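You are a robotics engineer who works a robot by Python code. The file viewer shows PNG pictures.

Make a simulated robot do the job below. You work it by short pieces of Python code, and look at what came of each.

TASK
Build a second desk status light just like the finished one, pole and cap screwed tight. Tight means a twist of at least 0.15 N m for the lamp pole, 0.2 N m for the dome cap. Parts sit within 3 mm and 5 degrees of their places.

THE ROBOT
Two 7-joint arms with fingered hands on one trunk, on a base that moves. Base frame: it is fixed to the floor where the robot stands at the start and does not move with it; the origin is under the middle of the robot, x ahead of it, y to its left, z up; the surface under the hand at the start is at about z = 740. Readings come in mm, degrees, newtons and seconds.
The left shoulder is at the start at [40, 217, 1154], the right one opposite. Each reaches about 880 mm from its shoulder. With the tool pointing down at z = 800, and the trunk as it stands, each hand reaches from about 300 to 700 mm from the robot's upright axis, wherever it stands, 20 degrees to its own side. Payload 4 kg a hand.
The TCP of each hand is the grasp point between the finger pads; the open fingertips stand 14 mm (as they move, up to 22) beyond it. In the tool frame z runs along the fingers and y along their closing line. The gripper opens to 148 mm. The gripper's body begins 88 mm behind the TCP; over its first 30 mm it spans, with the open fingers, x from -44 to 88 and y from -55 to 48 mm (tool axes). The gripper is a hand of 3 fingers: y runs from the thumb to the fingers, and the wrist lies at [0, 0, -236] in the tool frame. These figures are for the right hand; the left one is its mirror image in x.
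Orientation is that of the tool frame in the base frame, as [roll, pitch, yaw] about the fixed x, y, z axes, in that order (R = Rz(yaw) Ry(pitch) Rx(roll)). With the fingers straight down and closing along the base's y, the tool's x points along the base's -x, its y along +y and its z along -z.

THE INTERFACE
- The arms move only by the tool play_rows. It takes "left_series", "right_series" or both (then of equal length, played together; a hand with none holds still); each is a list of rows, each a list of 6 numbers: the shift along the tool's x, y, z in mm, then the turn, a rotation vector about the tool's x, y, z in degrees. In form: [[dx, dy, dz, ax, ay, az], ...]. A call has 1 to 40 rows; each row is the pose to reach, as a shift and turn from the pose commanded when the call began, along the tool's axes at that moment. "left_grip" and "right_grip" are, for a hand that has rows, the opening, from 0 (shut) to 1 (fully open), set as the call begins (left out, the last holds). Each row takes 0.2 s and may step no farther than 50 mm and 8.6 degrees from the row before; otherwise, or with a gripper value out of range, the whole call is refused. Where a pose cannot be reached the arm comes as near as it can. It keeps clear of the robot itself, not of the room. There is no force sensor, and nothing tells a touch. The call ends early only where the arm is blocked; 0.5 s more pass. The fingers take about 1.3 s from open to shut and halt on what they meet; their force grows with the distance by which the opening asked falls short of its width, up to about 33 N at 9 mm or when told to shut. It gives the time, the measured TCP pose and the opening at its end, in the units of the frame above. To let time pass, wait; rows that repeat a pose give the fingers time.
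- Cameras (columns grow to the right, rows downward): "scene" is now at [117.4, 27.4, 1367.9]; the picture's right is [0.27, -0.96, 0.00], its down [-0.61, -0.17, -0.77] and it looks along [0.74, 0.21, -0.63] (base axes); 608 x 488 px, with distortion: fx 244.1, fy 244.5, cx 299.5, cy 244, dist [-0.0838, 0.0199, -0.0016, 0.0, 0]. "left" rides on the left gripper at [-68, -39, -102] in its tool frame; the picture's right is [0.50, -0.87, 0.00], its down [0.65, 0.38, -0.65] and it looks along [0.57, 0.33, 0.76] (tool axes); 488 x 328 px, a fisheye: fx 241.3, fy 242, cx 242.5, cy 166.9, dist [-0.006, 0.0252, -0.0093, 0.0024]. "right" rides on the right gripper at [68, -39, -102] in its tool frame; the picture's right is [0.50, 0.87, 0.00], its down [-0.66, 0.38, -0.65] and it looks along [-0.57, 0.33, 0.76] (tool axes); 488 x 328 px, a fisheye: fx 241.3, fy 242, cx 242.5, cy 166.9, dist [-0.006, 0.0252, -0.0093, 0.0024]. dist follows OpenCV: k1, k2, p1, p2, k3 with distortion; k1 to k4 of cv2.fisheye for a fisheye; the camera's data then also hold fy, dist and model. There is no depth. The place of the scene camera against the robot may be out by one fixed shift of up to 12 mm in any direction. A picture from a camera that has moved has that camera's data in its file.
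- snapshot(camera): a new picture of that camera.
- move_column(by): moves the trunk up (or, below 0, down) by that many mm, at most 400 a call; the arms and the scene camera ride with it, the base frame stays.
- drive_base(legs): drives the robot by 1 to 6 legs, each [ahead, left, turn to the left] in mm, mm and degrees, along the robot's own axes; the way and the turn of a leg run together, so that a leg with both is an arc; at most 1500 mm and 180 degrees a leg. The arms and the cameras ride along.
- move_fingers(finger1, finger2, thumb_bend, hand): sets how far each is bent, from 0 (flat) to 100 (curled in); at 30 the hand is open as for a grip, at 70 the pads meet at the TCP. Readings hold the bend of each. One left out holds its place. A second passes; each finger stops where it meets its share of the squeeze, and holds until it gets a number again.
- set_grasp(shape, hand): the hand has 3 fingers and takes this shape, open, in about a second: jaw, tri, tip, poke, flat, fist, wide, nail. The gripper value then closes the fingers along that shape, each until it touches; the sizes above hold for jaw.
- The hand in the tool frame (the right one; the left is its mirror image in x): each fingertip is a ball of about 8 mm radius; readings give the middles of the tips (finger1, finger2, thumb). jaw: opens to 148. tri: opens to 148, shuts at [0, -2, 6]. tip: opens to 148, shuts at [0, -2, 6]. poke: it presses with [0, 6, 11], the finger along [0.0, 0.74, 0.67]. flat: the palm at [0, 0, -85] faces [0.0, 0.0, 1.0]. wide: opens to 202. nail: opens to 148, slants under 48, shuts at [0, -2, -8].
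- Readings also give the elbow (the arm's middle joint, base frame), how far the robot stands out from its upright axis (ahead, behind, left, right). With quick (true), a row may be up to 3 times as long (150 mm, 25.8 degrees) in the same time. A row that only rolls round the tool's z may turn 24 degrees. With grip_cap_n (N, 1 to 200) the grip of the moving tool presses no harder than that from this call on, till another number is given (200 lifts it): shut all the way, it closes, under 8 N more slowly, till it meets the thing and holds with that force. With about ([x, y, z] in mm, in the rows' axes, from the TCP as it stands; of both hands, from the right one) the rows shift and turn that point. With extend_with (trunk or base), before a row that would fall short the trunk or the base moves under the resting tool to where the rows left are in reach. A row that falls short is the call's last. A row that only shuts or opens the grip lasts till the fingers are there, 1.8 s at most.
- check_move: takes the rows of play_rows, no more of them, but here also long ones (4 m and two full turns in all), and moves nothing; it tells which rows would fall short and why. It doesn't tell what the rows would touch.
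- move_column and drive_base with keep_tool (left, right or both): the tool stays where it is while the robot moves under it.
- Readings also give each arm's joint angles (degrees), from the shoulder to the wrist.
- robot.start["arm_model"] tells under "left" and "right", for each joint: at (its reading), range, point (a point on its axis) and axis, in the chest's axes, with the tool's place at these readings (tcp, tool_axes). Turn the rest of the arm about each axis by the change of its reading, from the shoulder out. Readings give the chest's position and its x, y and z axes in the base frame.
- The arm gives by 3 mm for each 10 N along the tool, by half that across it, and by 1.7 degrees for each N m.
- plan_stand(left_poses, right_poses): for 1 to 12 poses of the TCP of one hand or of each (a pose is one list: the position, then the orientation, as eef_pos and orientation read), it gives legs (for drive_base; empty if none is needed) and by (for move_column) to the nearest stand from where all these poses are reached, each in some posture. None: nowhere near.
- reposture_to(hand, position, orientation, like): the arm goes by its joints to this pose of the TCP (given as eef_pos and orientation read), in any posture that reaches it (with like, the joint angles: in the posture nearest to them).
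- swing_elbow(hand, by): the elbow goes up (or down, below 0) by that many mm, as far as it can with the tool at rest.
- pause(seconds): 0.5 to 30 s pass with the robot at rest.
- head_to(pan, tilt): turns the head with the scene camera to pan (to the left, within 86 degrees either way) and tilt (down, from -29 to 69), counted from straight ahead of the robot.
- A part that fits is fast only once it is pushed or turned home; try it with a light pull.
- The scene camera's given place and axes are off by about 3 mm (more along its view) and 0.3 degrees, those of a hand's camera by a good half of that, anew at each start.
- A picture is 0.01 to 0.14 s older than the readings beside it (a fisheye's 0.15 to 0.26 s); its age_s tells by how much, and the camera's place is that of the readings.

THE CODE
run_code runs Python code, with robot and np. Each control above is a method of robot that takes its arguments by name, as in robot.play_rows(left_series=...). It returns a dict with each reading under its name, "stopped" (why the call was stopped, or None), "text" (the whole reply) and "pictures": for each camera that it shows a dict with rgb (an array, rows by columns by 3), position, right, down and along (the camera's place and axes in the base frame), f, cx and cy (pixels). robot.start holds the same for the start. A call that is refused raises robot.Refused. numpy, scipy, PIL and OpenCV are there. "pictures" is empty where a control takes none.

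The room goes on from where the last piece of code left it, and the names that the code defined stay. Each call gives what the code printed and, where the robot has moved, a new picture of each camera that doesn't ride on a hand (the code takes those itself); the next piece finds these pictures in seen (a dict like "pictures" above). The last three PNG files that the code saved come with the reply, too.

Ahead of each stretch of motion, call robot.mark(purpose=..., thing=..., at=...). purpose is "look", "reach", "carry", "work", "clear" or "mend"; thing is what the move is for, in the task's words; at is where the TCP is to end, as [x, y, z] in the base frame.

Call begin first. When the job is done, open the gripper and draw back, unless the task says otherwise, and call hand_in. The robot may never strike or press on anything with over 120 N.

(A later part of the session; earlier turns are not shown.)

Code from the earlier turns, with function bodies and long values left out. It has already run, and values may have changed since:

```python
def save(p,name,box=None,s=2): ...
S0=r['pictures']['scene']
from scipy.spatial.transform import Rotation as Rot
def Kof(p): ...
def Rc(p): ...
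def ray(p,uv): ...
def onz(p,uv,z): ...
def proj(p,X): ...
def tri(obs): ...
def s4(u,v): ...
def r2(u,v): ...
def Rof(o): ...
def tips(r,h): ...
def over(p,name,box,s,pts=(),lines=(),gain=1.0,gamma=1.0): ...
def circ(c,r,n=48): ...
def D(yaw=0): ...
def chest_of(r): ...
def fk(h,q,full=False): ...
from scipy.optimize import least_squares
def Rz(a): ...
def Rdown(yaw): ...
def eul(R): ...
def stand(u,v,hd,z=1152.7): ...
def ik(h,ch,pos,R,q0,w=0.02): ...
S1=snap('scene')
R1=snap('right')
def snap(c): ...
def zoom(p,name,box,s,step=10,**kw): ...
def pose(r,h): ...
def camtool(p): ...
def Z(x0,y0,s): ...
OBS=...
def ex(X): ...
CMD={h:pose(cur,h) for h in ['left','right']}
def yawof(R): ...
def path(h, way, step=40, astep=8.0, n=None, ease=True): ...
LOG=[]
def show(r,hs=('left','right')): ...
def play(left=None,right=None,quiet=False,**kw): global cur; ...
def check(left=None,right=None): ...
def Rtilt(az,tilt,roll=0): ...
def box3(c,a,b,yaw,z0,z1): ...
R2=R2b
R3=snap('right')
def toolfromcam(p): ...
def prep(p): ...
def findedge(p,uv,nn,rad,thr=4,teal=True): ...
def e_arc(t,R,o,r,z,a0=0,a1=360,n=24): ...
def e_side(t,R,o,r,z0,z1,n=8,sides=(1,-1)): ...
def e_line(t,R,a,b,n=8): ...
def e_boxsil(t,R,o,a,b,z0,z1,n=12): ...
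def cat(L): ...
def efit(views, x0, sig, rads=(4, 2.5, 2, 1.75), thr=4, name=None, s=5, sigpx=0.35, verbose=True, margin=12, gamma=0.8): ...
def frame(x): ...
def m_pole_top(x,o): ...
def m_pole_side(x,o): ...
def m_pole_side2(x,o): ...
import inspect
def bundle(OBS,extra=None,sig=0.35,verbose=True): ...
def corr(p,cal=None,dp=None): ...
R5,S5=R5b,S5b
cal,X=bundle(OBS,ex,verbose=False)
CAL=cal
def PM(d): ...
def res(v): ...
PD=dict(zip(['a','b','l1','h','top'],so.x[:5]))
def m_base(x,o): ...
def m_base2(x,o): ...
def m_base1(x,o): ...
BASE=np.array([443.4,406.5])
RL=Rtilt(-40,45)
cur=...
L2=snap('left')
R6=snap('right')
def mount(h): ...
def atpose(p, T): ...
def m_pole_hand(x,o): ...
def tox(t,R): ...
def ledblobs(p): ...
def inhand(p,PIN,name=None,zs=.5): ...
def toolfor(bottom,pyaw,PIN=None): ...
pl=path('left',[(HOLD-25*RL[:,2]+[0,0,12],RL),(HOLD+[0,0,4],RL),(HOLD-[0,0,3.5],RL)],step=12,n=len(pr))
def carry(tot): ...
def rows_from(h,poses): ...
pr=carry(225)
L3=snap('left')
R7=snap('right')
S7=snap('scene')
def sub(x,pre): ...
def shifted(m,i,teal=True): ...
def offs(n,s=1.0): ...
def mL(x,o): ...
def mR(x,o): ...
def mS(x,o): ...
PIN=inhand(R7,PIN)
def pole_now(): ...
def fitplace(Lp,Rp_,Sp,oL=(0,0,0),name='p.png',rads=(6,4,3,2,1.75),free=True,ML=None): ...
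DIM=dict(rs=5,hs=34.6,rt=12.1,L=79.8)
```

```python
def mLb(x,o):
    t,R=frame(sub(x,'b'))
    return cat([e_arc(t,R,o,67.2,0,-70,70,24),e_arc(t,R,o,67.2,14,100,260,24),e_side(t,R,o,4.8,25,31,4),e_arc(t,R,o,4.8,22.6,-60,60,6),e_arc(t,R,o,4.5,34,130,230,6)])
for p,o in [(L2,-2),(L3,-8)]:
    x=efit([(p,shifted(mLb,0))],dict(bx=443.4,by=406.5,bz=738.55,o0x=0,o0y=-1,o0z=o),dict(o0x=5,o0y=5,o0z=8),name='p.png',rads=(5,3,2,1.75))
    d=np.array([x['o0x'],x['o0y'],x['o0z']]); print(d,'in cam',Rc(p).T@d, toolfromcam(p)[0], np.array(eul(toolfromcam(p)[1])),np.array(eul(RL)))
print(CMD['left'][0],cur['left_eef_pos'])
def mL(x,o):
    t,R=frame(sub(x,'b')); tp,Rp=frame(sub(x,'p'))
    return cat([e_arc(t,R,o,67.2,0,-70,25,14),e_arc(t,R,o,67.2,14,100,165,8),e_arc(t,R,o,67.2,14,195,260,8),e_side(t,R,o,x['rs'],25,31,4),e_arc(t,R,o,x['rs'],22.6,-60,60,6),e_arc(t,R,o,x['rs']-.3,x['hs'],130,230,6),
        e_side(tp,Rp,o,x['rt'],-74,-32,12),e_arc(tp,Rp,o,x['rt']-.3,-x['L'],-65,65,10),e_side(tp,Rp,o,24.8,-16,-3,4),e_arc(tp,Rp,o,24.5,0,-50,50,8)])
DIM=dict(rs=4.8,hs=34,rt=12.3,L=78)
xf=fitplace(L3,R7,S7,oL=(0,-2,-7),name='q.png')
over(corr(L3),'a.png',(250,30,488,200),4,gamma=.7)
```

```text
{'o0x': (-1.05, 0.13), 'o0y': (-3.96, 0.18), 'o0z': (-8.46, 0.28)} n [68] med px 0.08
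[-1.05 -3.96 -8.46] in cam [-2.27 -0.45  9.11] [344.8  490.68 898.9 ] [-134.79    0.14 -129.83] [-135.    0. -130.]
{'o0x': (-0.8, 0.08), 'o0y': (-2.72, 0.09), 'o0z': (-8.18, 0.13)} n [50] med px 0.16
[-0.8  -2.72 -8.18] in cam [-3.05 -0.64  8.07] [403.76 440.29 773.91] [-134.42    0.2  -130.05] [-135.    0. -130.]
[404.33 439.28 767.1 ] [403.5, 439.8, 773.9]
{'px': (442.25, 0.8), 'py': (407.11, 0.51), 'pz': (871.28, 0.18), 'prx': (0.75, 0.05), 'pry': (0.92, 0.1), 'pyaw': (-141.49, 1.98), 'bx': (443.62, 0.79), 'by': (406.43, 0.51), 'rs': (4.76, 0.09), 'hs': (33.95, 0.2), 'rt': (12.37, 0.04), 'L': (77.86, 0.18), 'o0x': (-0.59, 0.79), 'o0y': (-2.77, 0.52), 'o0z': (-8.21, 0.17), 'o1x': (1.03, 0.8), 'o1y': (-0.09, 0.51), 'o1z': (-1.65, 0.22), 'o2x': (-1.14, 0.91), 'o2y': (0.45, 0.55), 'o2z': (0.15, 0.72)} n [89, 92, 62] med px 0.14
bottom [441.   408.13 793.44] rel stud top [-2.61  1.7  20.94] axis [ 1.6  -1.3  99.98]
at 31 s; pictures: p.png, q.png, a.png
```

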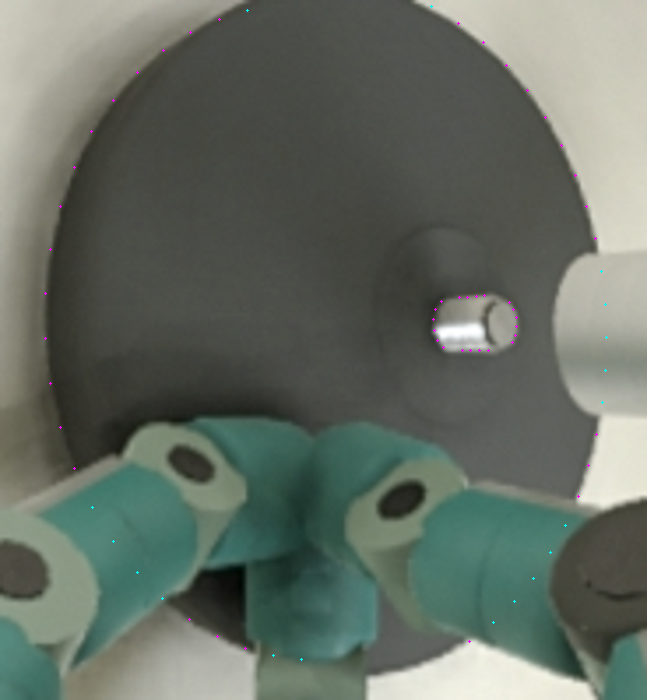

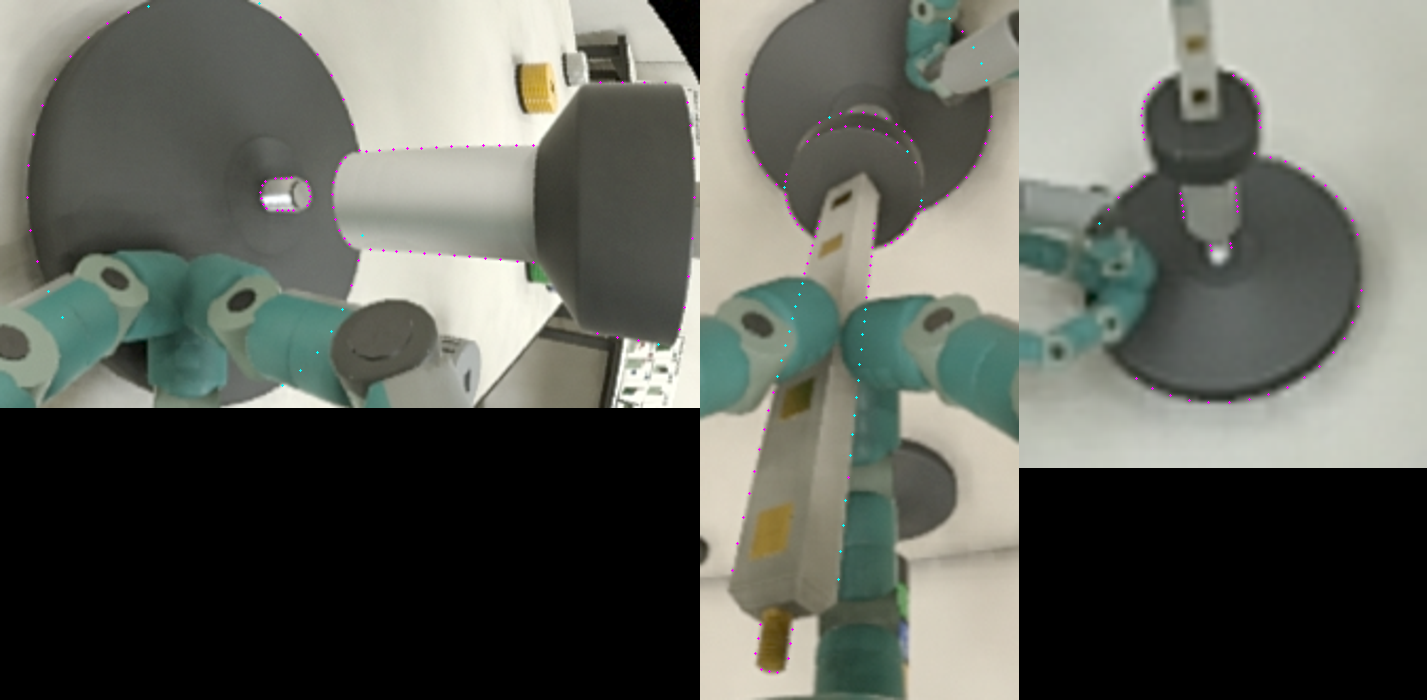

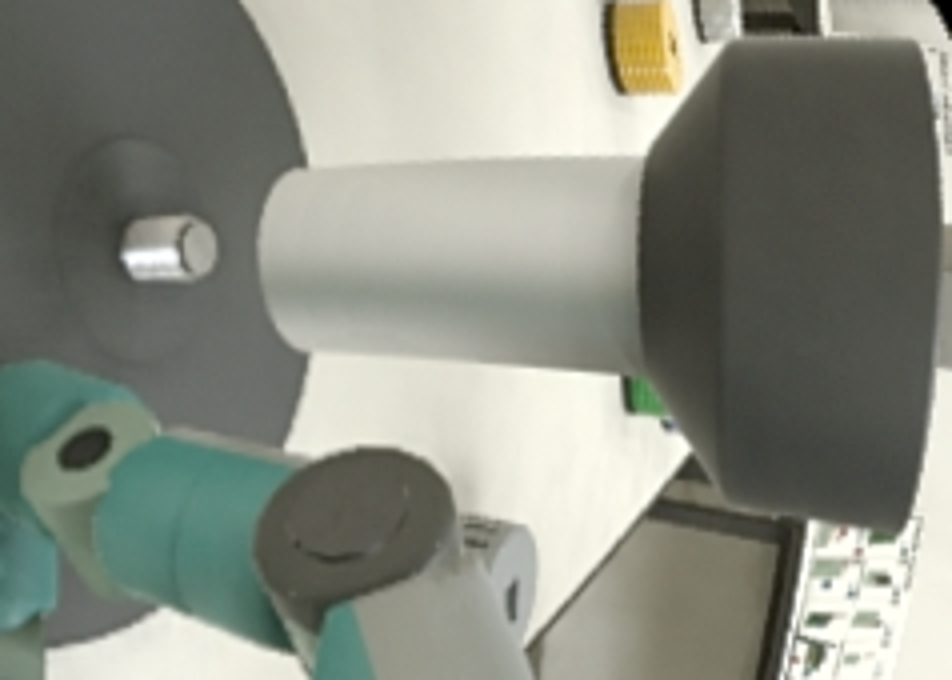

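```python
CAL['left']=np.array([-2.6,-.5,8.3,0,0,0.]); BASE=np.array([443.5,406.45])
DIM=dict(rs=4.76,hs=33.95,rt=12.37,L=77.9); LEN=77.9
t,R=CMD['right']; d=np.array([2.6,-1.7,0])
play(right=[(t+d*k+[0,0,z],R) for k,z in [(.3,-3),(.7,-9),(1,-15),(1,-17.5)]])
L4=snap('left');R8=snap('right');S8=snap('scene')
PIN=inhand(R8,PIN); print(PIN[0],PIN[1][:,2]*100)
def mL2(x,o):
    t,R=frame(sub(x,'b')); tp,Rp=frame(sub(x,'p'))
    return cat([e_arc(t,R,o,67.2,0,-70,25,14),e_arc(t,R,o,67.2,14,100,160,8),e_arc(t,R,o,67.2,14,200,260,8),e_side(t,R,o,x['rs'],23.5,27,4),e_arc(t,R,o,x['rs'],22.6,-60,60,6),
        e_side(tp,Rp,o,x['rt'],-74,-32,12),e_arc(tp,Rp,o,x['rt']-.3,-x['L'],-65,65,10),e_side(tp,Rp,o,24.8,-16,-3,4),e_arc(tp,Rp,o,24.5,0,-30,30,6)])
xf=fitplace(L4,R8,S8,name='q.png',free=False,ML=mL2)
over(corr(L4),'a.png',(250,30,488,200),4,gamma=.7)
```

```text
t 33.6 stopped None chest z 1152.2
  right [443.7 414.7 958. ] err [0.5  0.33 1.65] rot err [-0.12 -0.07 -0.12] yaw -25.1 w 12.7 q [111.7, 21.9, -113.7, 100.3, -100.2, 89.7, -153.9] el [525.5, 166.5, 1271.8]
{'x': (-0.6, 0.12), 'y': (-5.62, 0.1), 'z': (-102.81, 0.26), 'rx': (0.7, 0.08), 'ry': (5.15, 0.22), 'yaw': (-123.11, 3.36)} n [65] med px 0.17
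[  0.6   -5.62 102.81] [ -8.97  -1.21 -99.59]
{'px': (444.98, 0.61), 'py': (406.04, 0.63), 'pz': (854.53, 0.17), 'prx': (0.5, 0.04), 'pry': (1.09, 0.1), 'pyaw': (-146.54, 2.55), 'bx': (443.44, 0.61), 'by': (405.99, 0.63), 'o0x': (0.1, 0.61), 'o0y': (0.15, 0.63), 'o0z': (-0.02, 0.16), 'o1x': (0.68, 0.61), 'o1y': (0.92, 0.63), 'o1z': (-2.17, 0.23), 'o2x': (-0.63, 0.69), 'o2y': (-0.39, 0.64), 'o2z': (-0.46, 0.78)} n [83, 86, 60] med px 0.17
bottom [443.5  406.73 776.65] rel stud top [0.06 0.73 4.15] axis [ 1.9  -0.88 99.98]
at 34 s; pictures: scene, q.png, a.png
```

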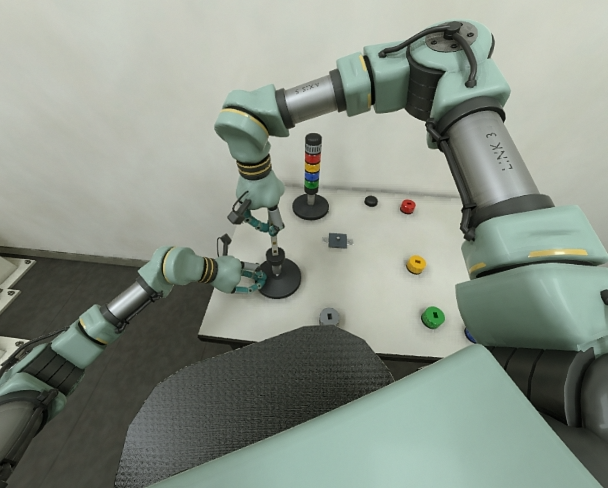

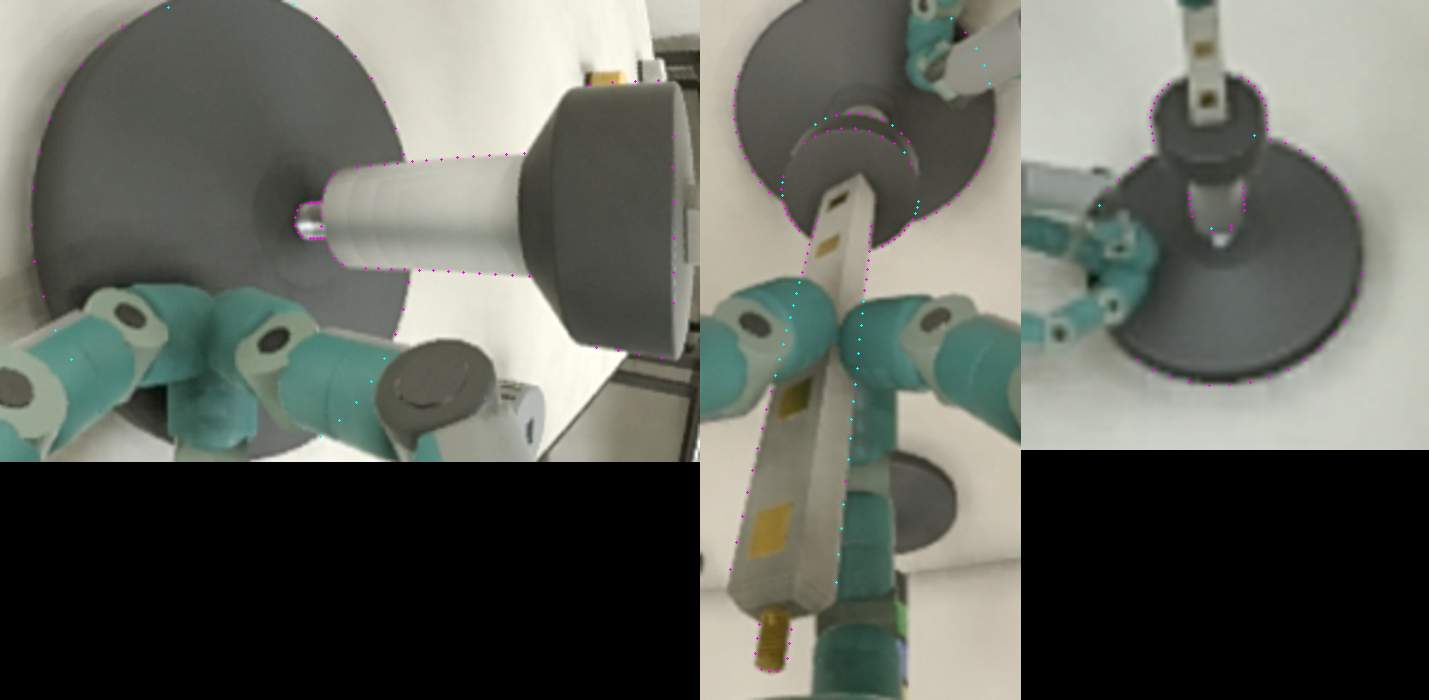

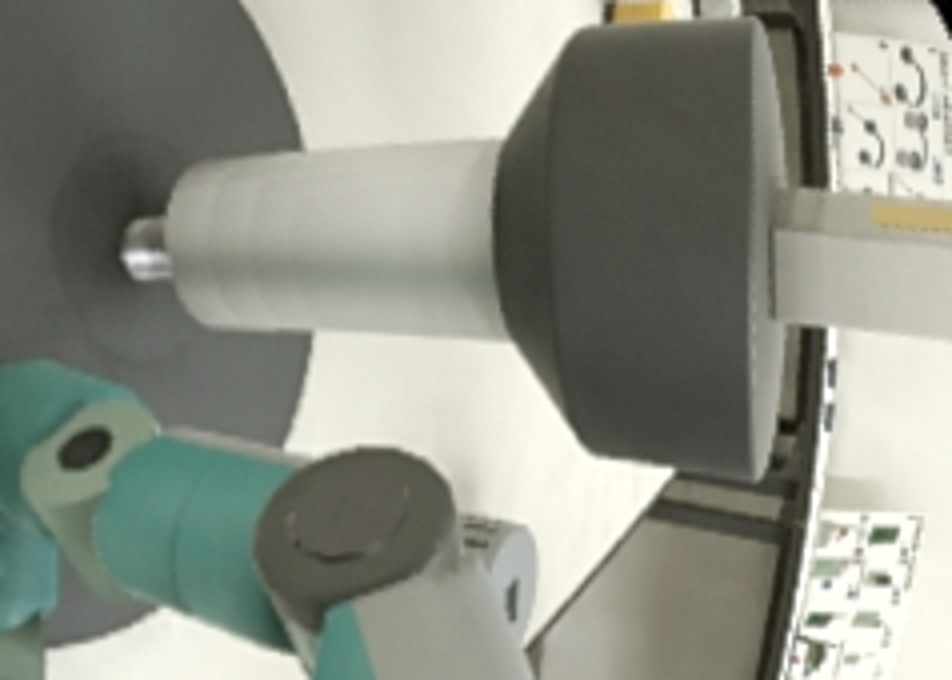

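```python
t,R=CMD['right']
play(right=[(t+np.array(d),R) for d in [(0,-.6,-2),(0,-.6,-5),(-.3,-.4,-8),(-.8,-.1,-11)]])
def mL3(x,o):
    t,R=frame(sub(x,'b')); tp,Rp=frame(sub(x,'p'))
    return cat([e_arc(t,R,o,67.2,0,-70,25,14),e_arc(t,R,o,67.2,14,100,160,8),e_arc(t,R,o,67.2,14,200,260,8),
        e_side(tp,Rp,o,x['rt'],-74,-36,12),e_arc(tp,Rp,o,x['rt']-.3,-x['L'],-65,65,10),e_side(tp,Rp,o,24.8,-16,-3,4),e_arc(tp,Rp,o,24.5,0,140,160,3),e_arc(tp,Rp,o,24.5,0,200,220,3),e_boxsil(tp,Rp,o,PD['a'],PD['b'],5,25,5)])
def look_pole():
    global PIN,xf,Lx,Rx,Sx
    Lx=snap('left');Rx=snap('right');Sx=snap('scene')
    PIN=inhand(Rx,PIN,zs=2); print(PIN[0],PIN[1][:,2]*100,cur['right_fingertips'])
    xf=fitplace(Lx,Rx,Sx,name='q.png',free=False,ML=mL3)
    over(corr(Lx),'a.png',(250,30,488,200),4,gamma=.7)
look_pole()
```

```text
t 35.0 stopped None chest z 1152.2
  right [442.  414.3 947.1] err [-0.4   0.03  1.75] rot err [-0.12 -0.07 -0.12] yaw -25.1 w 12.7 q [110.7, 21.7, -114.0, 100.7, -101.0, 88.8, -152.6] el [527.5, 170.8, 1264.2]
{'x': (0.78, 0.13), 'y': (-5.85, 0.09), 'z': (-102.55, 0.3), 'rx': (0.52, 0.08), 'ry': (3.98, 0.24), 'yaw': (-122.49, 2.99)} n [68] med px 0.12
[ -0.78  -5.85 102.55] [ -6.94  -0.9  -99.75] [[4.1, 1.2, 2.5], [-8.5, 2.4, 4.9], [0.2, -14.2, 4.6]]
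{'px': (443.73, 0.63), 'py': (406.08, 0.52), 'pz': (844.85, 0.18), 'prx': (-0.02, 0.04), 'pry': (0.07, 0.06), 'pyaw': (-145.02, 0.66), 'bx': (443.77, 0.64), 'by': (406.15, 0.52), 'o0x': (0.18, 0.63), 'o0y': (-0.65, 0.52), 'o0z': (1.49, 0.18), 'o1x': (0.56, 0.64), 'o1y': (0.4, 0.52), 'o1z': (-1.64, 0.23), 'o2x': (-0.87, 0.75), 'o2y': (-0.07, 0.54), 'o2z': (-0.41, 0.78)} n [79, 88, 59] med px 0.13
bottom [443.64 406.06 766.95] rel stud top [-0.13 -0.09 -5.55] axis [  0.12   0.03 100.  ]
at 35 s; pictures: scene, q.png, a.png
```

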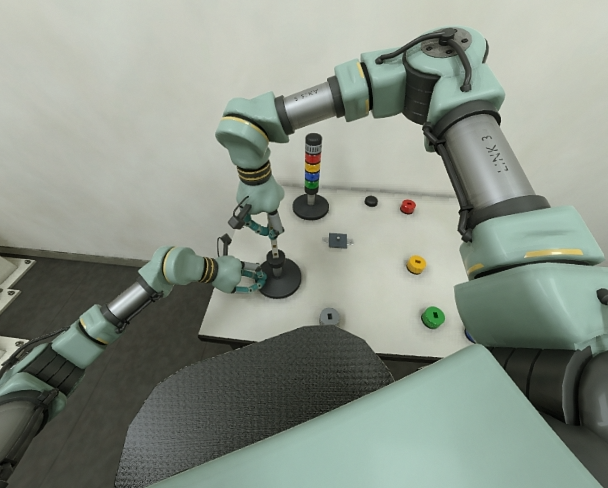

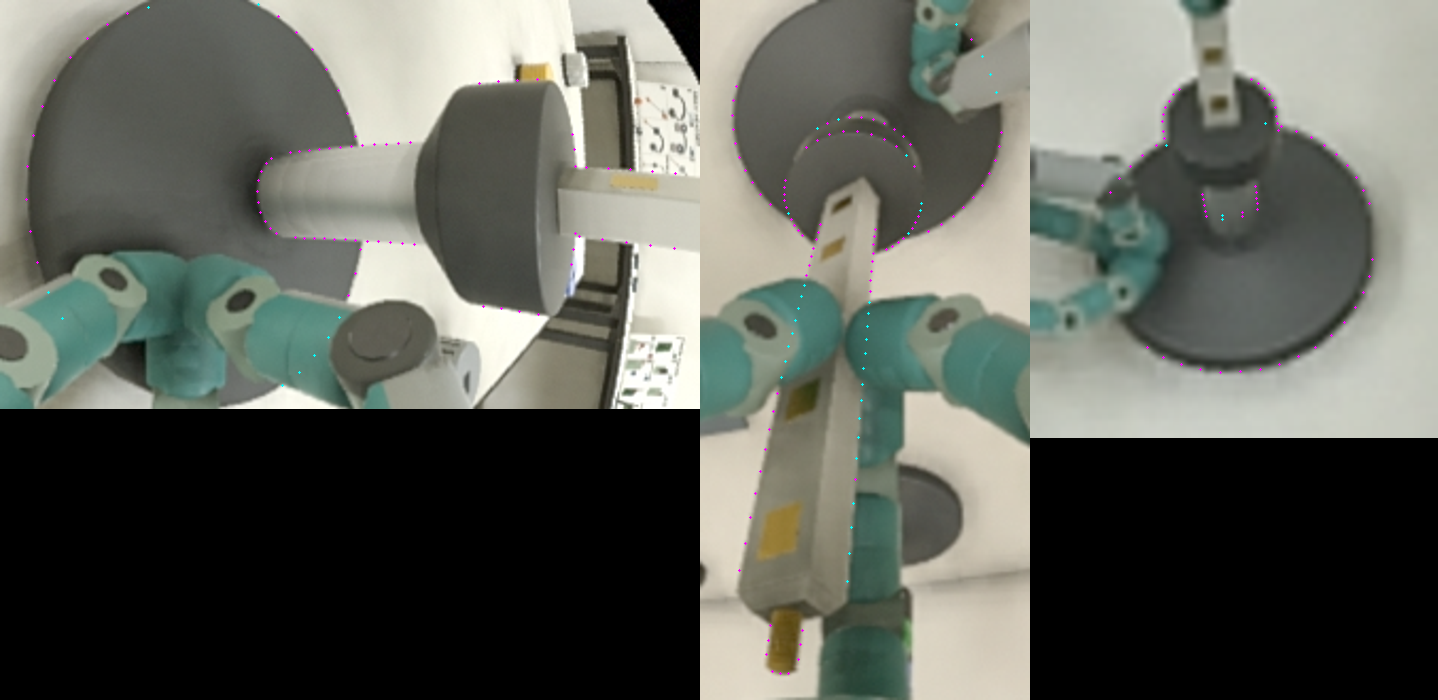

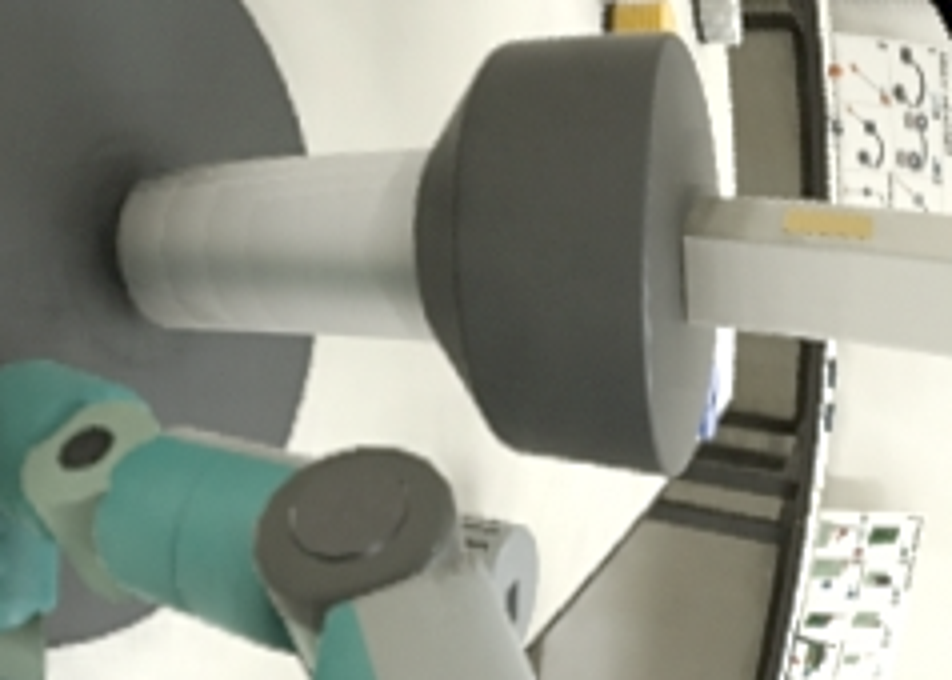

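```python
tp,Rp=pole_now(); print('axis by hand',tp+Rp[:,2]*98,'base',xf['bx'],xf['by'])
for r_,c_ in LOG[-4:]: print(np.array(r_['right_eef_pos'])-c_['right'][0])
AX=(np.array([xf['bx'],xf['by']])+(tp+Rp[:,2]*98)[:2])/2; print(AX)
def turn(ax,deg,dz,n=None,h='right',step=8.3):
    t,R=CMD[h]; c=np.r_[ax,0]; n=n or int(np.ceil(abs(deg)/step))+1
    w=np.ones(n)
    if n>3: w[0]=w[-1]=.5
    ks=np.cumsum(w)/w.sum()
    return [(c+Rz(deg*k)@(t-c)+[0,0,dz*k],Rz(deg*k)@R) for k in ks]
VIEWS=[(Rx,CMD['right'])]
if np.linalg.norm(AX-[xf['bx'],xf['by']])<1.2:
    robot.mark(purpose='work',thing='lamp pole',at=[*map(float,AX),944])
    play(right=turn(AX,-140,-1.0)); look_pole(); VIEWS.append((Rx,CMD['right']))
```

```text
axis by hand [446.64 404.81 941.08] base 443.7681259395962 406.1476616021396
[-0.2 -1.2 -0.8]
[ 0.8  -0.77  0.25]
[0.5  0.33 1.65]
[-0.4   0.03  1.75]
[445.2  405.48]
at 35 s; pictures: none, as the robot has not moved
```

```python
def holec(p,X3,rad=None):
    c=corr(p); uv=proj(c,X3); d=np.linalg.norm(np.array(X3)-c['position']); s=241/d
    a=p['rgb'].astype(float).max(2); H,W_=a.shape; yy,xx=np.mgrid[:H,:W_]
    for it in range(3):
        rr=np.hypot(xx-uv[0],yy-uv[1]); m=rr<(rad or max(3.5,11*s))
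        hi=np.percentile(a[m],75); lo=a[m].min(); w=np.clip(((hi-a)/(hi-lo)-.25)/.5,0,1)*m
        uv=np.array([(w*xx).sum(),(w*yy).sum()])/w.sum()
    return uv
for nm,ps in {'grey':[R7,L2,R6],'green':[R7,R6,R8],'yellow':[R7,R8,Rx]}.items():
    for p in ps:
        uv=holec(p,X[nm]); print(nm,p['cam'],uv,uv-proj(corr(p),X[nm])); OBS[nm].append((p,uv))
def pseudo(p,x,i,P):
    c=dict(corr(p)); c['position']=c['position']+np.array([x['o%d%s'%(i,k)] for k in 'xyz']); return proj(c,P)
def mRb(x,o):
    t,R=frame(sub(x,'b')); return cat([e_arc(t,R,o,67.2,14,-140,-80,14),e_arc(t,R,o,67.2,14,80,140,14),e_arc(t,R,o,67.2,0,-65,-30,6)])
OBS['bc']=[]
for p,m in [(R1,m_base),(R2,m_base),(R3,m_base),(R7,None),(R8,None),(Rx,None),(L2,m_base),(S1,m_base),(S0,m_base)]:
    mm=mRb if m is None else (lambda x,o:m_base({**sub(x,'b'),'R':67.2,'h1':14},o))
    x=efit([(p,shifted(mm,0))],dict(bx=443.5,by=406.4,bz=738.55,o0x=0,o0y=0,o0z=0),dict(o0x=3,o0y=3,o0z=3),rads=(4,2,1.75),verbose=False)
    OBS['bc'].append((p,pseudo(p,x,0,[443.5,406.4,748])))
OBS['tc'].append((L2,r2(257,501)));OBS['stud'].append((L2,r2(492,118.5)));OBS['green'].append((R3,r2(972,80)))
OBS['green'].pop()
src=inspect.getsource(bundle) if False else None
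def bundle(OBS,extra=None,sig=0.35,verbose=True):
    names=list(OBS); pics=[]
    for n in names:
        for p,_ in OBS[n]:
            if not any(p is q for q in pics): pics.append(p)
    ix={n:[[i for i,q in enumerate(pics) if q is p][0] for p,_ in OBS[n]] for n in names}
    x0=np.r_[CAL['scene'],CAL['right'],CAL['left'],np.zeros(6*len(pics)),np.concatenate([tri([(corr(p),uv) for p,uv in OBS[n]])[0] for n in names])]
    per=[[(k,uv) for k,n in enumerate(names) for (p,uv),j in zip(OBS[n],ix[n]) if j==i] for i in range(len(pics))]
    def un(x):
        cal={'scene':x[:9],'right':x[9:15],'left':x[15:21]}; dp=x[21:21+6*len(pics)].reshape(-1,6)
        return cal,dp,x[21+6*len(pics):].reshape(-1,3)
    def res(x):
        cal,dp,XX=un(x)
        o=[cal['scene']/[2,2,7,.25,.25,.25,6,6,6],cal['right']/[1.5,1.5,5,.17,.17,.17],cal['left']/[1.5,1.5,5,.17,.17,.17],(dp/[.8,.8,.8,.07,.07,.07]).ravel()]
        for i,p in enumerate(pics): o.append(((proj(corr(p,cal,dp[i]),XX[[k for k,_ in per[i]]])-np.array([u for _,u in per[i]]))/sig).ravel())
        if extra: o.append(extra(dict(zip(names,XX))))
        return np.concatenate(o)
    s=least_squares(res,x0,loss='soft_l1',f_scale=2); cal,dp,XX=un(s.x); X=dict(zip(names,XX))
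    for p,d in zip(pics,dp): p['dp']=d
    if verbose:
        for n in names: print(n,X[n],np.array([np.linalg.norm(proj(corr(p,cal,dp[j]),X[n])-uv) for (p,uv),j in zip(OBS[n],ix[n])]).round(1))
        print(cal); print('sd',np.sqrt(np.diag(np.linalg.pinv(s.jac.T@s.jac)))[:21]); print(dp[:,:3].T)
    return cal,X
cal,X=bundle(OBS,ex)
```

```text
grey right [104.06   8.08] [0.55 0.23]
grey left [324.16 129.52] [-0.75  0.21]
grey right [365.53 149.37] [ 0.18 -1.19]
green right [14.43 91.66] [0.91 0.34]
green right [455.87  28.58] [-0.46 -1.27]
green right [ 8.32 94.73] [-0.5   0.11]
yellow right [ 62.47 154.37] [0.69 0.12]
yellow right [ 58.08 158.73] [-0.59  0.03]
yellow right [ 55.94 162.99] [-0.05 -0.19]
A [639.37 260.83 741.88] [0.7 0.1 0.2 0.2 0.2 0.1 0.2 0.4 0.1]
B [619.53 315.46 741.79] [0.4 0.4 0.2 0.2 0.6]
C [674.99 335.86 741.88] [0.2 0.4 0.5 0.3 0.2 0.3 0.1 0.3]
D [694.48 280.64 742.05] [0.5 0.1 0.3 0.2 0.1 0.2 0.2 0.4]
br [671.14 258.85 739.47] [0.3 0.5 0.3 0.5 0.4 0.1 0.1 0.1]
bl [641.35 337.65 740.58] [1.  0.5 0.1 0.8]
L1 [652.41 296.67 838.12] [0.1 0.1 0.2 0.3]
L2 [652.46 296.65 870.79] [0.1 0.1 0.1]
L3 [652.31 296.77 902.78] [0.2 0.2 0.1]
L4 [652.4  296.73 934.52] [0.2 0.2]
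L5 [652.4  296.71 966.44] [0.1 0.1]
stud [442.88 406.51 773.23] [0.4 0.2 0.2 0.4 0.2 0.3 0.2 0.8]
tc [206.28 510.69 739.65] [1.  0.6 0.3 0.3 0.5 0.2]
green [502.6  -23.39 770.89] [0.1 0.3 0.3 0.4 0.2 0.3 0.3 0.2 0.1]
yellow [656.69  45.67 770.87] [0.2 0.2 0.1 0.2 0.1 0.1 0.1]
red [913.2  113.84 770.7 ] [0.6 1.  0.3]
blue [ 509.26 -136.55  770.9 ] [0.1 0.2 0.3]
grey [385.44 223.85 770.95] [0.3 0.1 0.1 0.1 0.1 0.1 0.1 0.2]
top [656.95 298.22 988.39] [0.1 0.3 0.1 0.1]
L5b [661.42 300.21 964.95] [0.1 0.2]
bc [443.56 406.18 748.68] [0.4 0.1 0.2 0.2 0.2 0.1 0.6 0.1 0.2]
{'scene': array([ 1.96,  0.13, -1.69, -0.03,  0.01,  0.23, -0.45, -1.91,  4.4 ]), 'right': array([ 2.01,  0.65, -0.02, -0.14,  0.18,  0.01]), 'left': array([-0.46, -0.19,  6.34,  0.01, -0.05, -0.14])}
sd [1.92 1.85 3.54 0.14 0.11 0.11 1.99 1.84 3.55 0.66 1.2  1.5  0.09 0.08 0.08 1.19 1.08 1.9  0.15 0.14 0.14]
[[ 0.15 -0.35  0.41 -0.44  1.24 -0.21 -0.12 -0.09  0.03  0.02 -0.   -0.27 -0.6   0.53 -0.06]
 [ 0.43 -0.24 -0.08  0.05  0.01 -0.92 -0.13  0.25  0.01  0.02 -0.03 -0.48  0.44  0.46  0.12]
 [-0.81  0.24  0.07  0.74 -0.86  1.06  0.08 -0.87 -0.08 -0.2  -0.17  0.5   0.56 -0.35  0.07]]
at 35 s; pictures: none, as the robot has not moved
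```

```python
CAL=cal; BASE=np.array([443.5,406.2])
for p in (Lx,Rx,Sx): p.pop('dp',None)
def joint_inhand():
    global PIN
    t,R=toolfromcam(Rx); t=t+np.array([xf['o1x'],xf['o1y'],xf['o1z']]); tp,Rp=frame(sub(xf,'p'))
    PIN=(R.T@(tp-t),R.T@Rp); tp2,Rp2=pole_now(); a=tp2+Rp2[:,2]*98
    print('pole in tool',PIN[0],PIN[1][:,2]*100,'axis (commanded frame)',a,'tool',t,'cmd',CMD['right'][0]); return a[:2]
xf=fitplace(Lx,Rx,Sx,name='q.png',free=False,ML=mL3); AX=joint_inhand()
```

```text
{'px': (443.9, 0.62), 'py': (406.2, 0.48), 'pz': (844.98, 0.18), 'prx': (-0.05, 0.04), 'pry': (0.12, 0.06), 'pyaw': (-145.0, 0.65), 'bx': (443.9, 0.62), 'by': (406.2, 0.48), 'o0x': (-0.02, 0.62), 'o0y': (-0.28, 0.49), 'o0z': (-1.05, 0.18), 'o1x': (0.49, 0.62), 'o1y': (0.07, 0.48), 'o1z': (-2.19, 0.23), 'o2x': (-0.8, 0.73), 'o2y': (-0.07, 0.51), 'o2z': (-0.43, 0.78)} n [79, 88, 59] med px 0.13
bottom [443.74 406.13 767.08] rel stud top [-0.16 -0.07 -5.42] axis [  0.21   0.08 100.  ]
pole in tool [ -0.73  -5.46 101.26] [ -6.02  -1.14 -99.81] axis (commanded frame) [445.79 405.41 942.36] tool [440.74 415.16 945.95] cmd [442.4  414.27 945.35]
at 35 s; pictures: q.png
```

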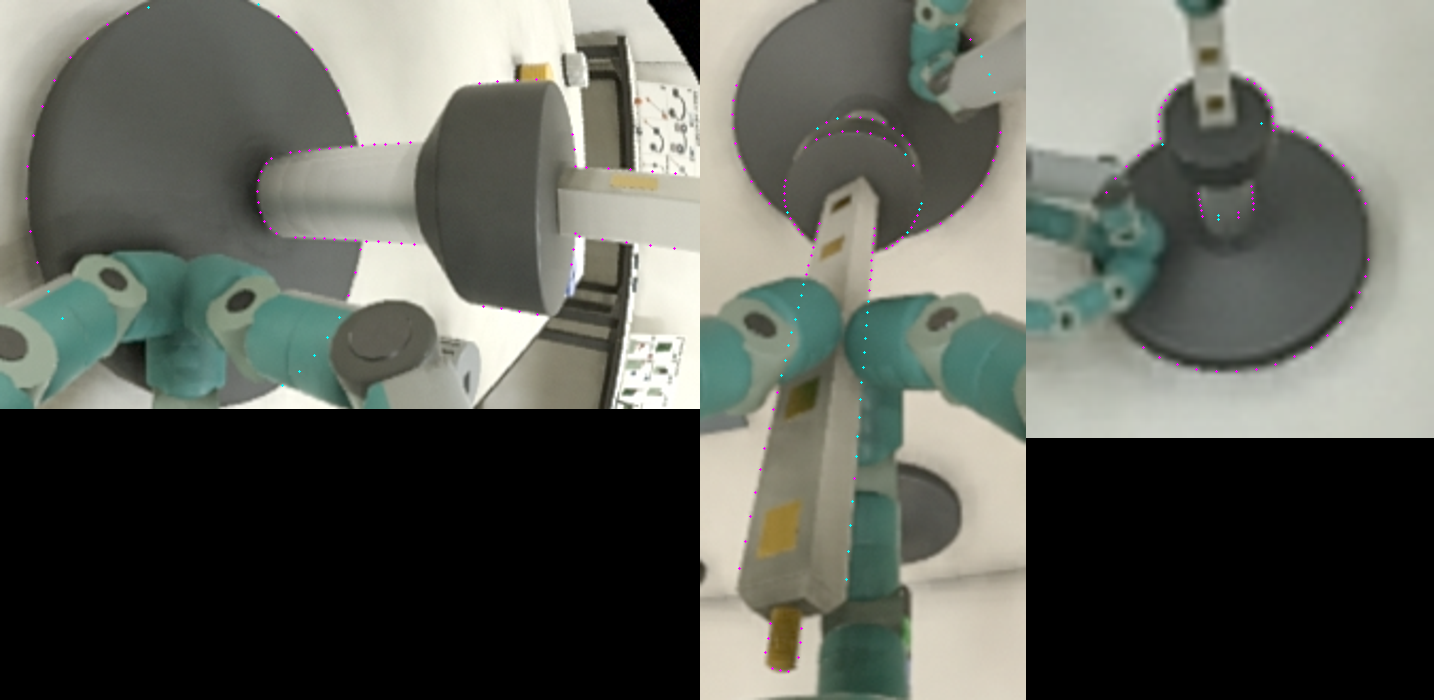

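```python
AX=np.array([445.5,405.5])
def look_pole(dz=0):
    global PIN,xf,Lx,Rx,Sx
    Lx=snap('left');Rx=snap('right');Sx=snap('scene')
    print(cur['right_fingertips'])
    xf=fitplace(Lx,Rx,Sx,name='q.png',free=False,ML=mL3,rads=(5,3,2,1.75)); joint_inhand()
    over(corr(Lx),'a.png',(150,0,488,220),3,gamma=.7)
robot.mark(purpose='work',thing='lamp pole',at=[*map(float,AX),944])
play(right=turn(AX,-140,-1.0)); look_pole(); VIEWS.append((Rx,CMD['right']))
```

```text
t 39.2 stopped None chest z 1152.2
  right [453.4 398.9 947.6] err [-0.11 -1.87  3.25] rot err [0.09 0.35 0.17] yaw -164.9 w 12.6 q [103.9, 29.3, -104.5, 100.8, -104.7, 94.6, -19.5] el [553.5, 133.5, 1227.4]
[[4.1, 1.2, 2.5], [-7.2, 3.6, 4.2], [0.2, -14.2, 4.6]]
{'px': (444.6, 0.61), 'py': (405.14, 0.55), 'pz': (844.5, 0.19), 'prx': (-0.08, 0.05), 'pry': (-0.03, 0.05), 'pyaw': (76.45, 1.95), 'bx': (445.04, 0.62), 'by': (405.06, 0.55), 'o0x': (-0.06, 0.61), 'o0y': (0.56, 0.55), 'o0z': (-2.2, 0.18), 'o1x': (0.07, 0.6), 'o1y': (0.17, 0.55), 'o1z': (0.89, 0.26), 'o2x': (-0.57, 0.68), 'o2y': (0.16, 0.56), 'o2z': (-0.41, 0.76)} n [79, 94, 58] med px 0.16
bottom [444.65 405.04 766.6 ] rel stud top [-0.4  -0.02 -5.9 ] axis [ -0.06   0.13 100.  ]
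pole in tool [ -1.41  -4.85 102.89] [ -6.09  -1.25 -99.81] axis (commanded frame) [444.53 404.71 939.77] tool [453.55 401.36 947.05] cmd [453.51 400.77 944.35]
at 39 s; pictures: scene, q.png, a.png
```

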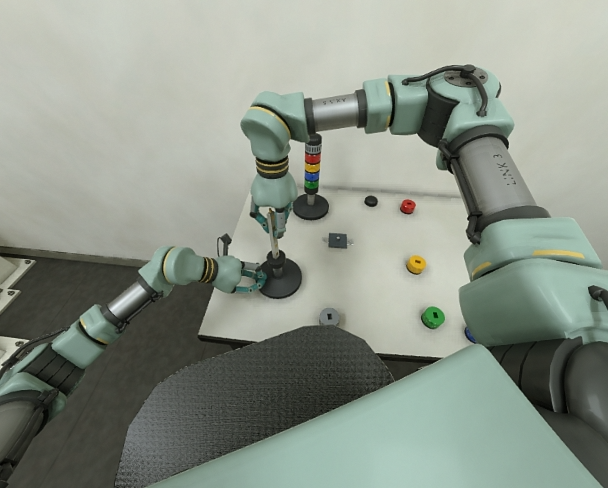

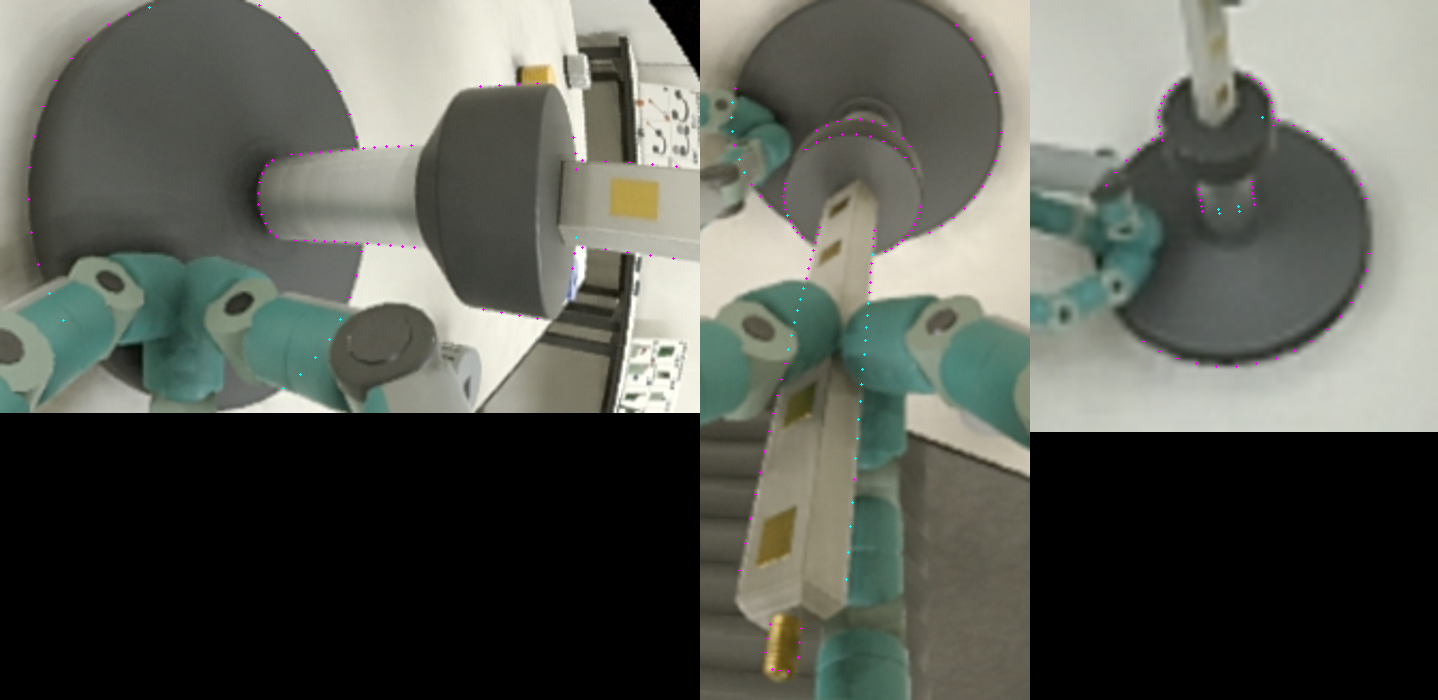

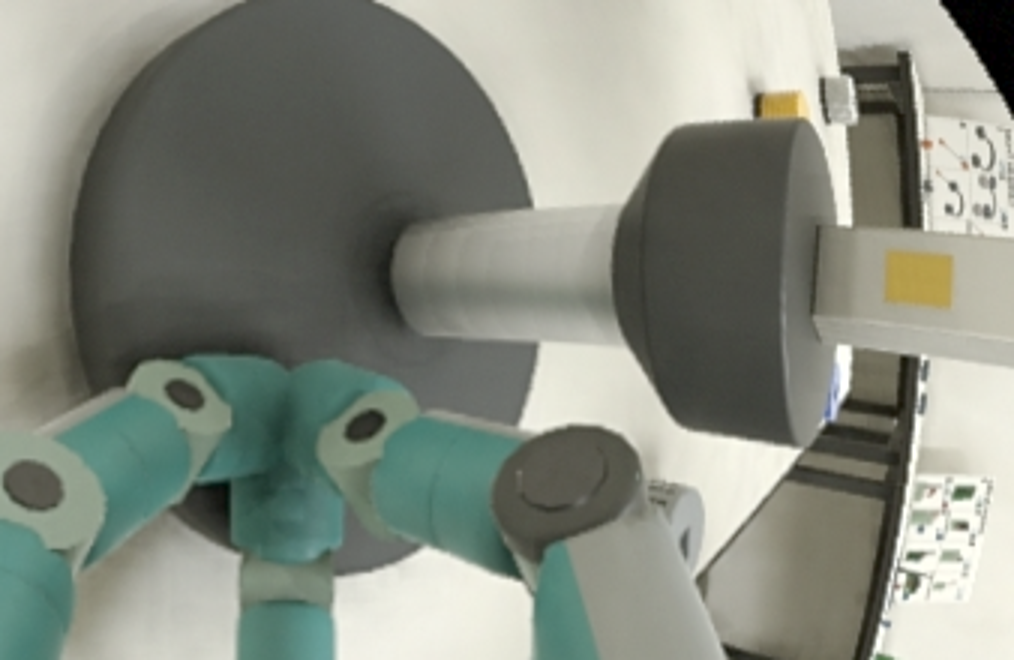

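```python
def m_fb(x,o):
    t,R=frame(x); return cat([e_arc(t,R,o,67.2,0,-70,70,20),e_arc(t,R,o,67.2,14,100,140,8),e_arc(t,R,o,67.2,14,220,260,8),e_side(t,R,o,24.8,120,230,16)])
a=onz(corr(S1),(311,206),750); print(a)
FX=efit([(R2,m_fb),(R3,m_fb),(R5,m_fb),(S1,m_fb),(S0,m_fb)],dict(x=a[0],y=a[1],z=739.2),dict(x=5,y=5),rads=(6,4,2,1.75))
F=np.array([FX['x'],FX['y']])
def marks(c,zs,r=24.8): 
    t=np.r_[c,0.]; return [e_arc(t,np.eye(3),corr(pp)['position'],r,z,-60,60)[0] for z in zs]
pp=R3; zoom(corr(R3),'a.png',(0,20,160,220),5,lines=marks(F,[740+d for d in (80,100,132,164)])+[circ([*F,761.8],12.3)],gamma=.7)
pp=R5; zoom(corr(R5),'b.png',(0,15,170,215),5,lines=marks(F,[740+d for d in (80,100,132,164,196,228,260)])+[circ([*F,761.8],12.3)],gamma=.7)
pp=S1; zoom(corr(S1),'c.png',(285,128,335,222),10,lines=marks(F,[740+d for d in (80,100,132,164,196,228,260)])+[circ([*F,761.8],12.3)],gamma=.7)
```

```text
[765.08 443.01 750.  ]
{'x': (767.37, 0.06), 'y': (445.97, 0.08)} n [48, 60, 68, 63, 63] med px 0.17
at 39 s; pictures: a.png, b.png, c.png
```

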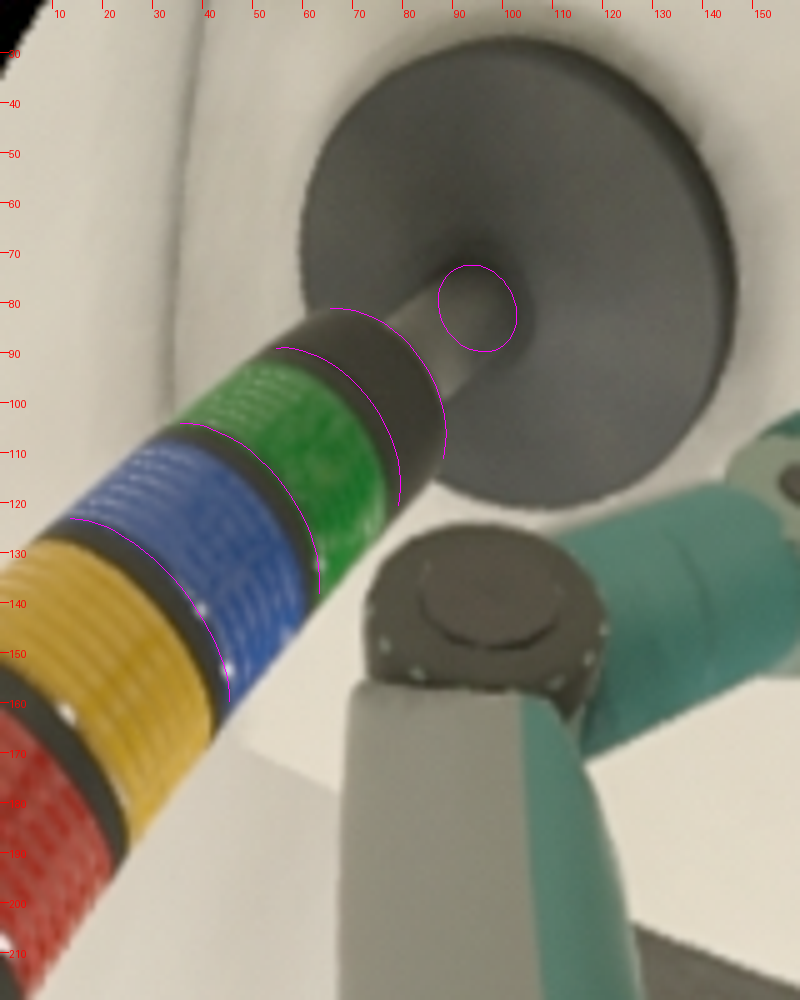

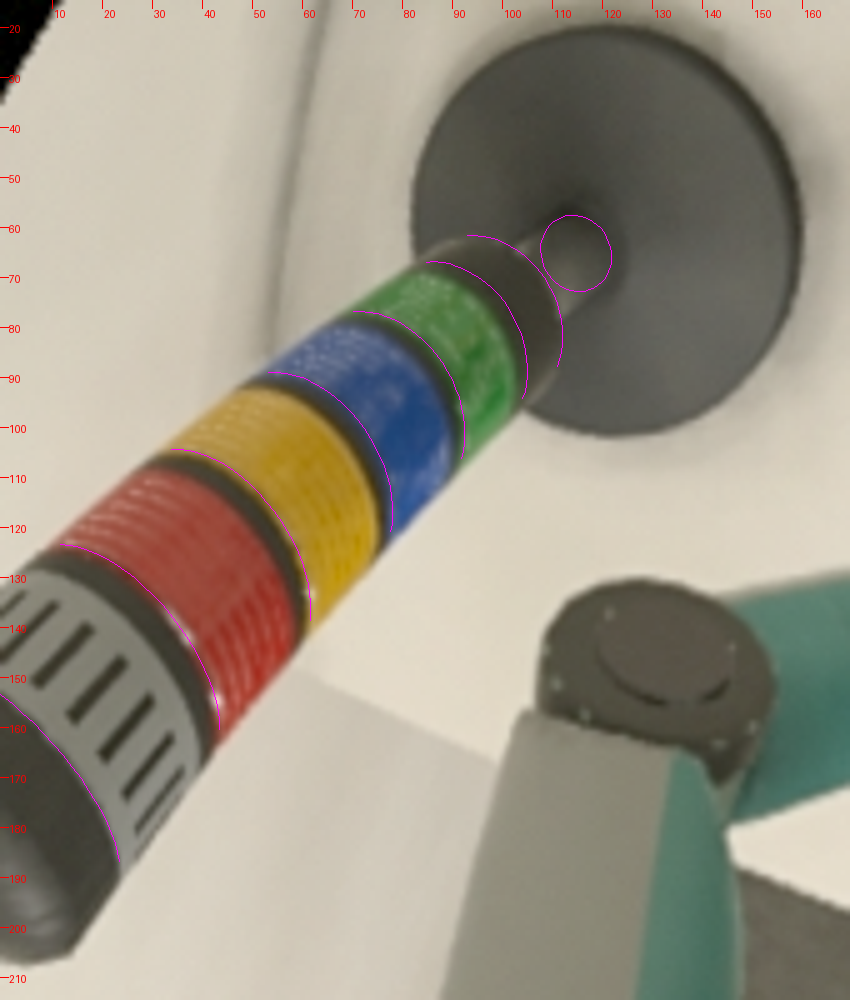

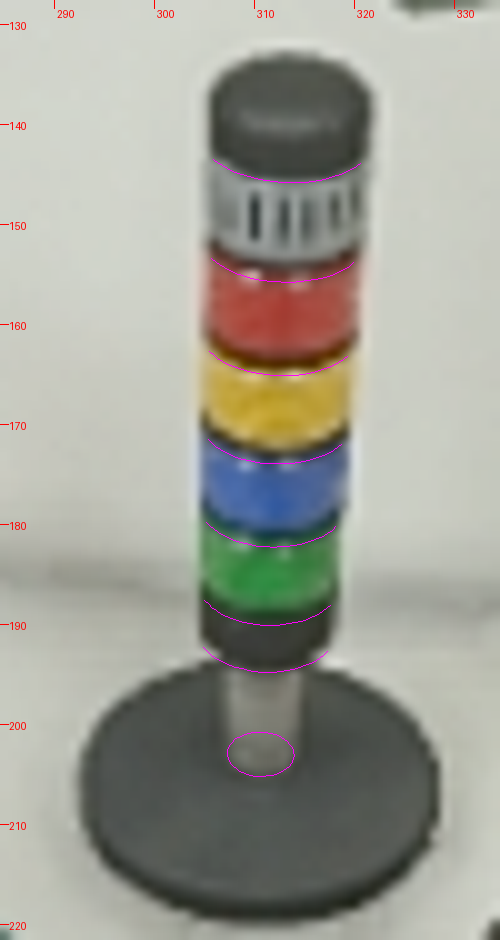

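```python
AX=np.array([445.0,405.1])
pr=turn(AX,-180,-0.3); check(right=pr)
play(right=pr); look_pole(); VIEWS.append((Rx,CMD['right']))
```

```text
every row is in reach
right fingertips at the last pose, as now bent (base frame): [[433.0, 408.0, 942.0], [443.0, 414.0, 941.0], [441.0, 395.0, 941.0]]
t 44.4 stopped None chest z 1153.5
  right [436.3 407.7 946.7] err [-0.19 -1.73  2.65] rot err [ 0.1  -0.3  -0.02] yaw 15.0 w 12.5 q [91.8, 26.6, -87.0, 105.3, -129.7, 116.6, 160.2] el [553.5, 157.3, 1166.4]
[[3.6, 2.1, 1.8], [-7.7, 4.3, 4.4], [0.2, -14.2, 4.6]]
{'px': (445.04, 0.63), 'py': (405.43, 0.59), 'pz': (840.75, 0.21), 'prx': (-0.07, 0.06), 'pry': (0.0, 0.06), 'pyaw': (-100.82, 1.72), 'bx': (444.77, 0.64), 'by': (405.07, 0.59), 'o0x': (0.46, 0.63), 'o0y': (0.55, 0.6), 'o0z': (-2.44, 0.19), 'o1x': (-0.26, 0.63), 'o1y': (-0.11, 0.59), 'o1z': (-2.08, 0.28), 'o2x': (-0.38, 0.72), 'o2y': (0.5, 0.66), 'o2z': (-1.91, 1.33)} n [72, 92, 58] med px 0.18
bottom [445.04 405.32 762.85] rel stud top [ 0.27  0.25 -9.65] axis [  0.     0.13 100.  ]
pole in tool [ -2.03  -4.7  104.15] [ -5.99  -0.86 -99.82] axis (commanded frame) [445.91 406.15 938.25] tool [435.6  408.8  944.54] cmd [436.49 409.43 944.05]
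at 44 s; pictures: scene, q.png, a.png
```

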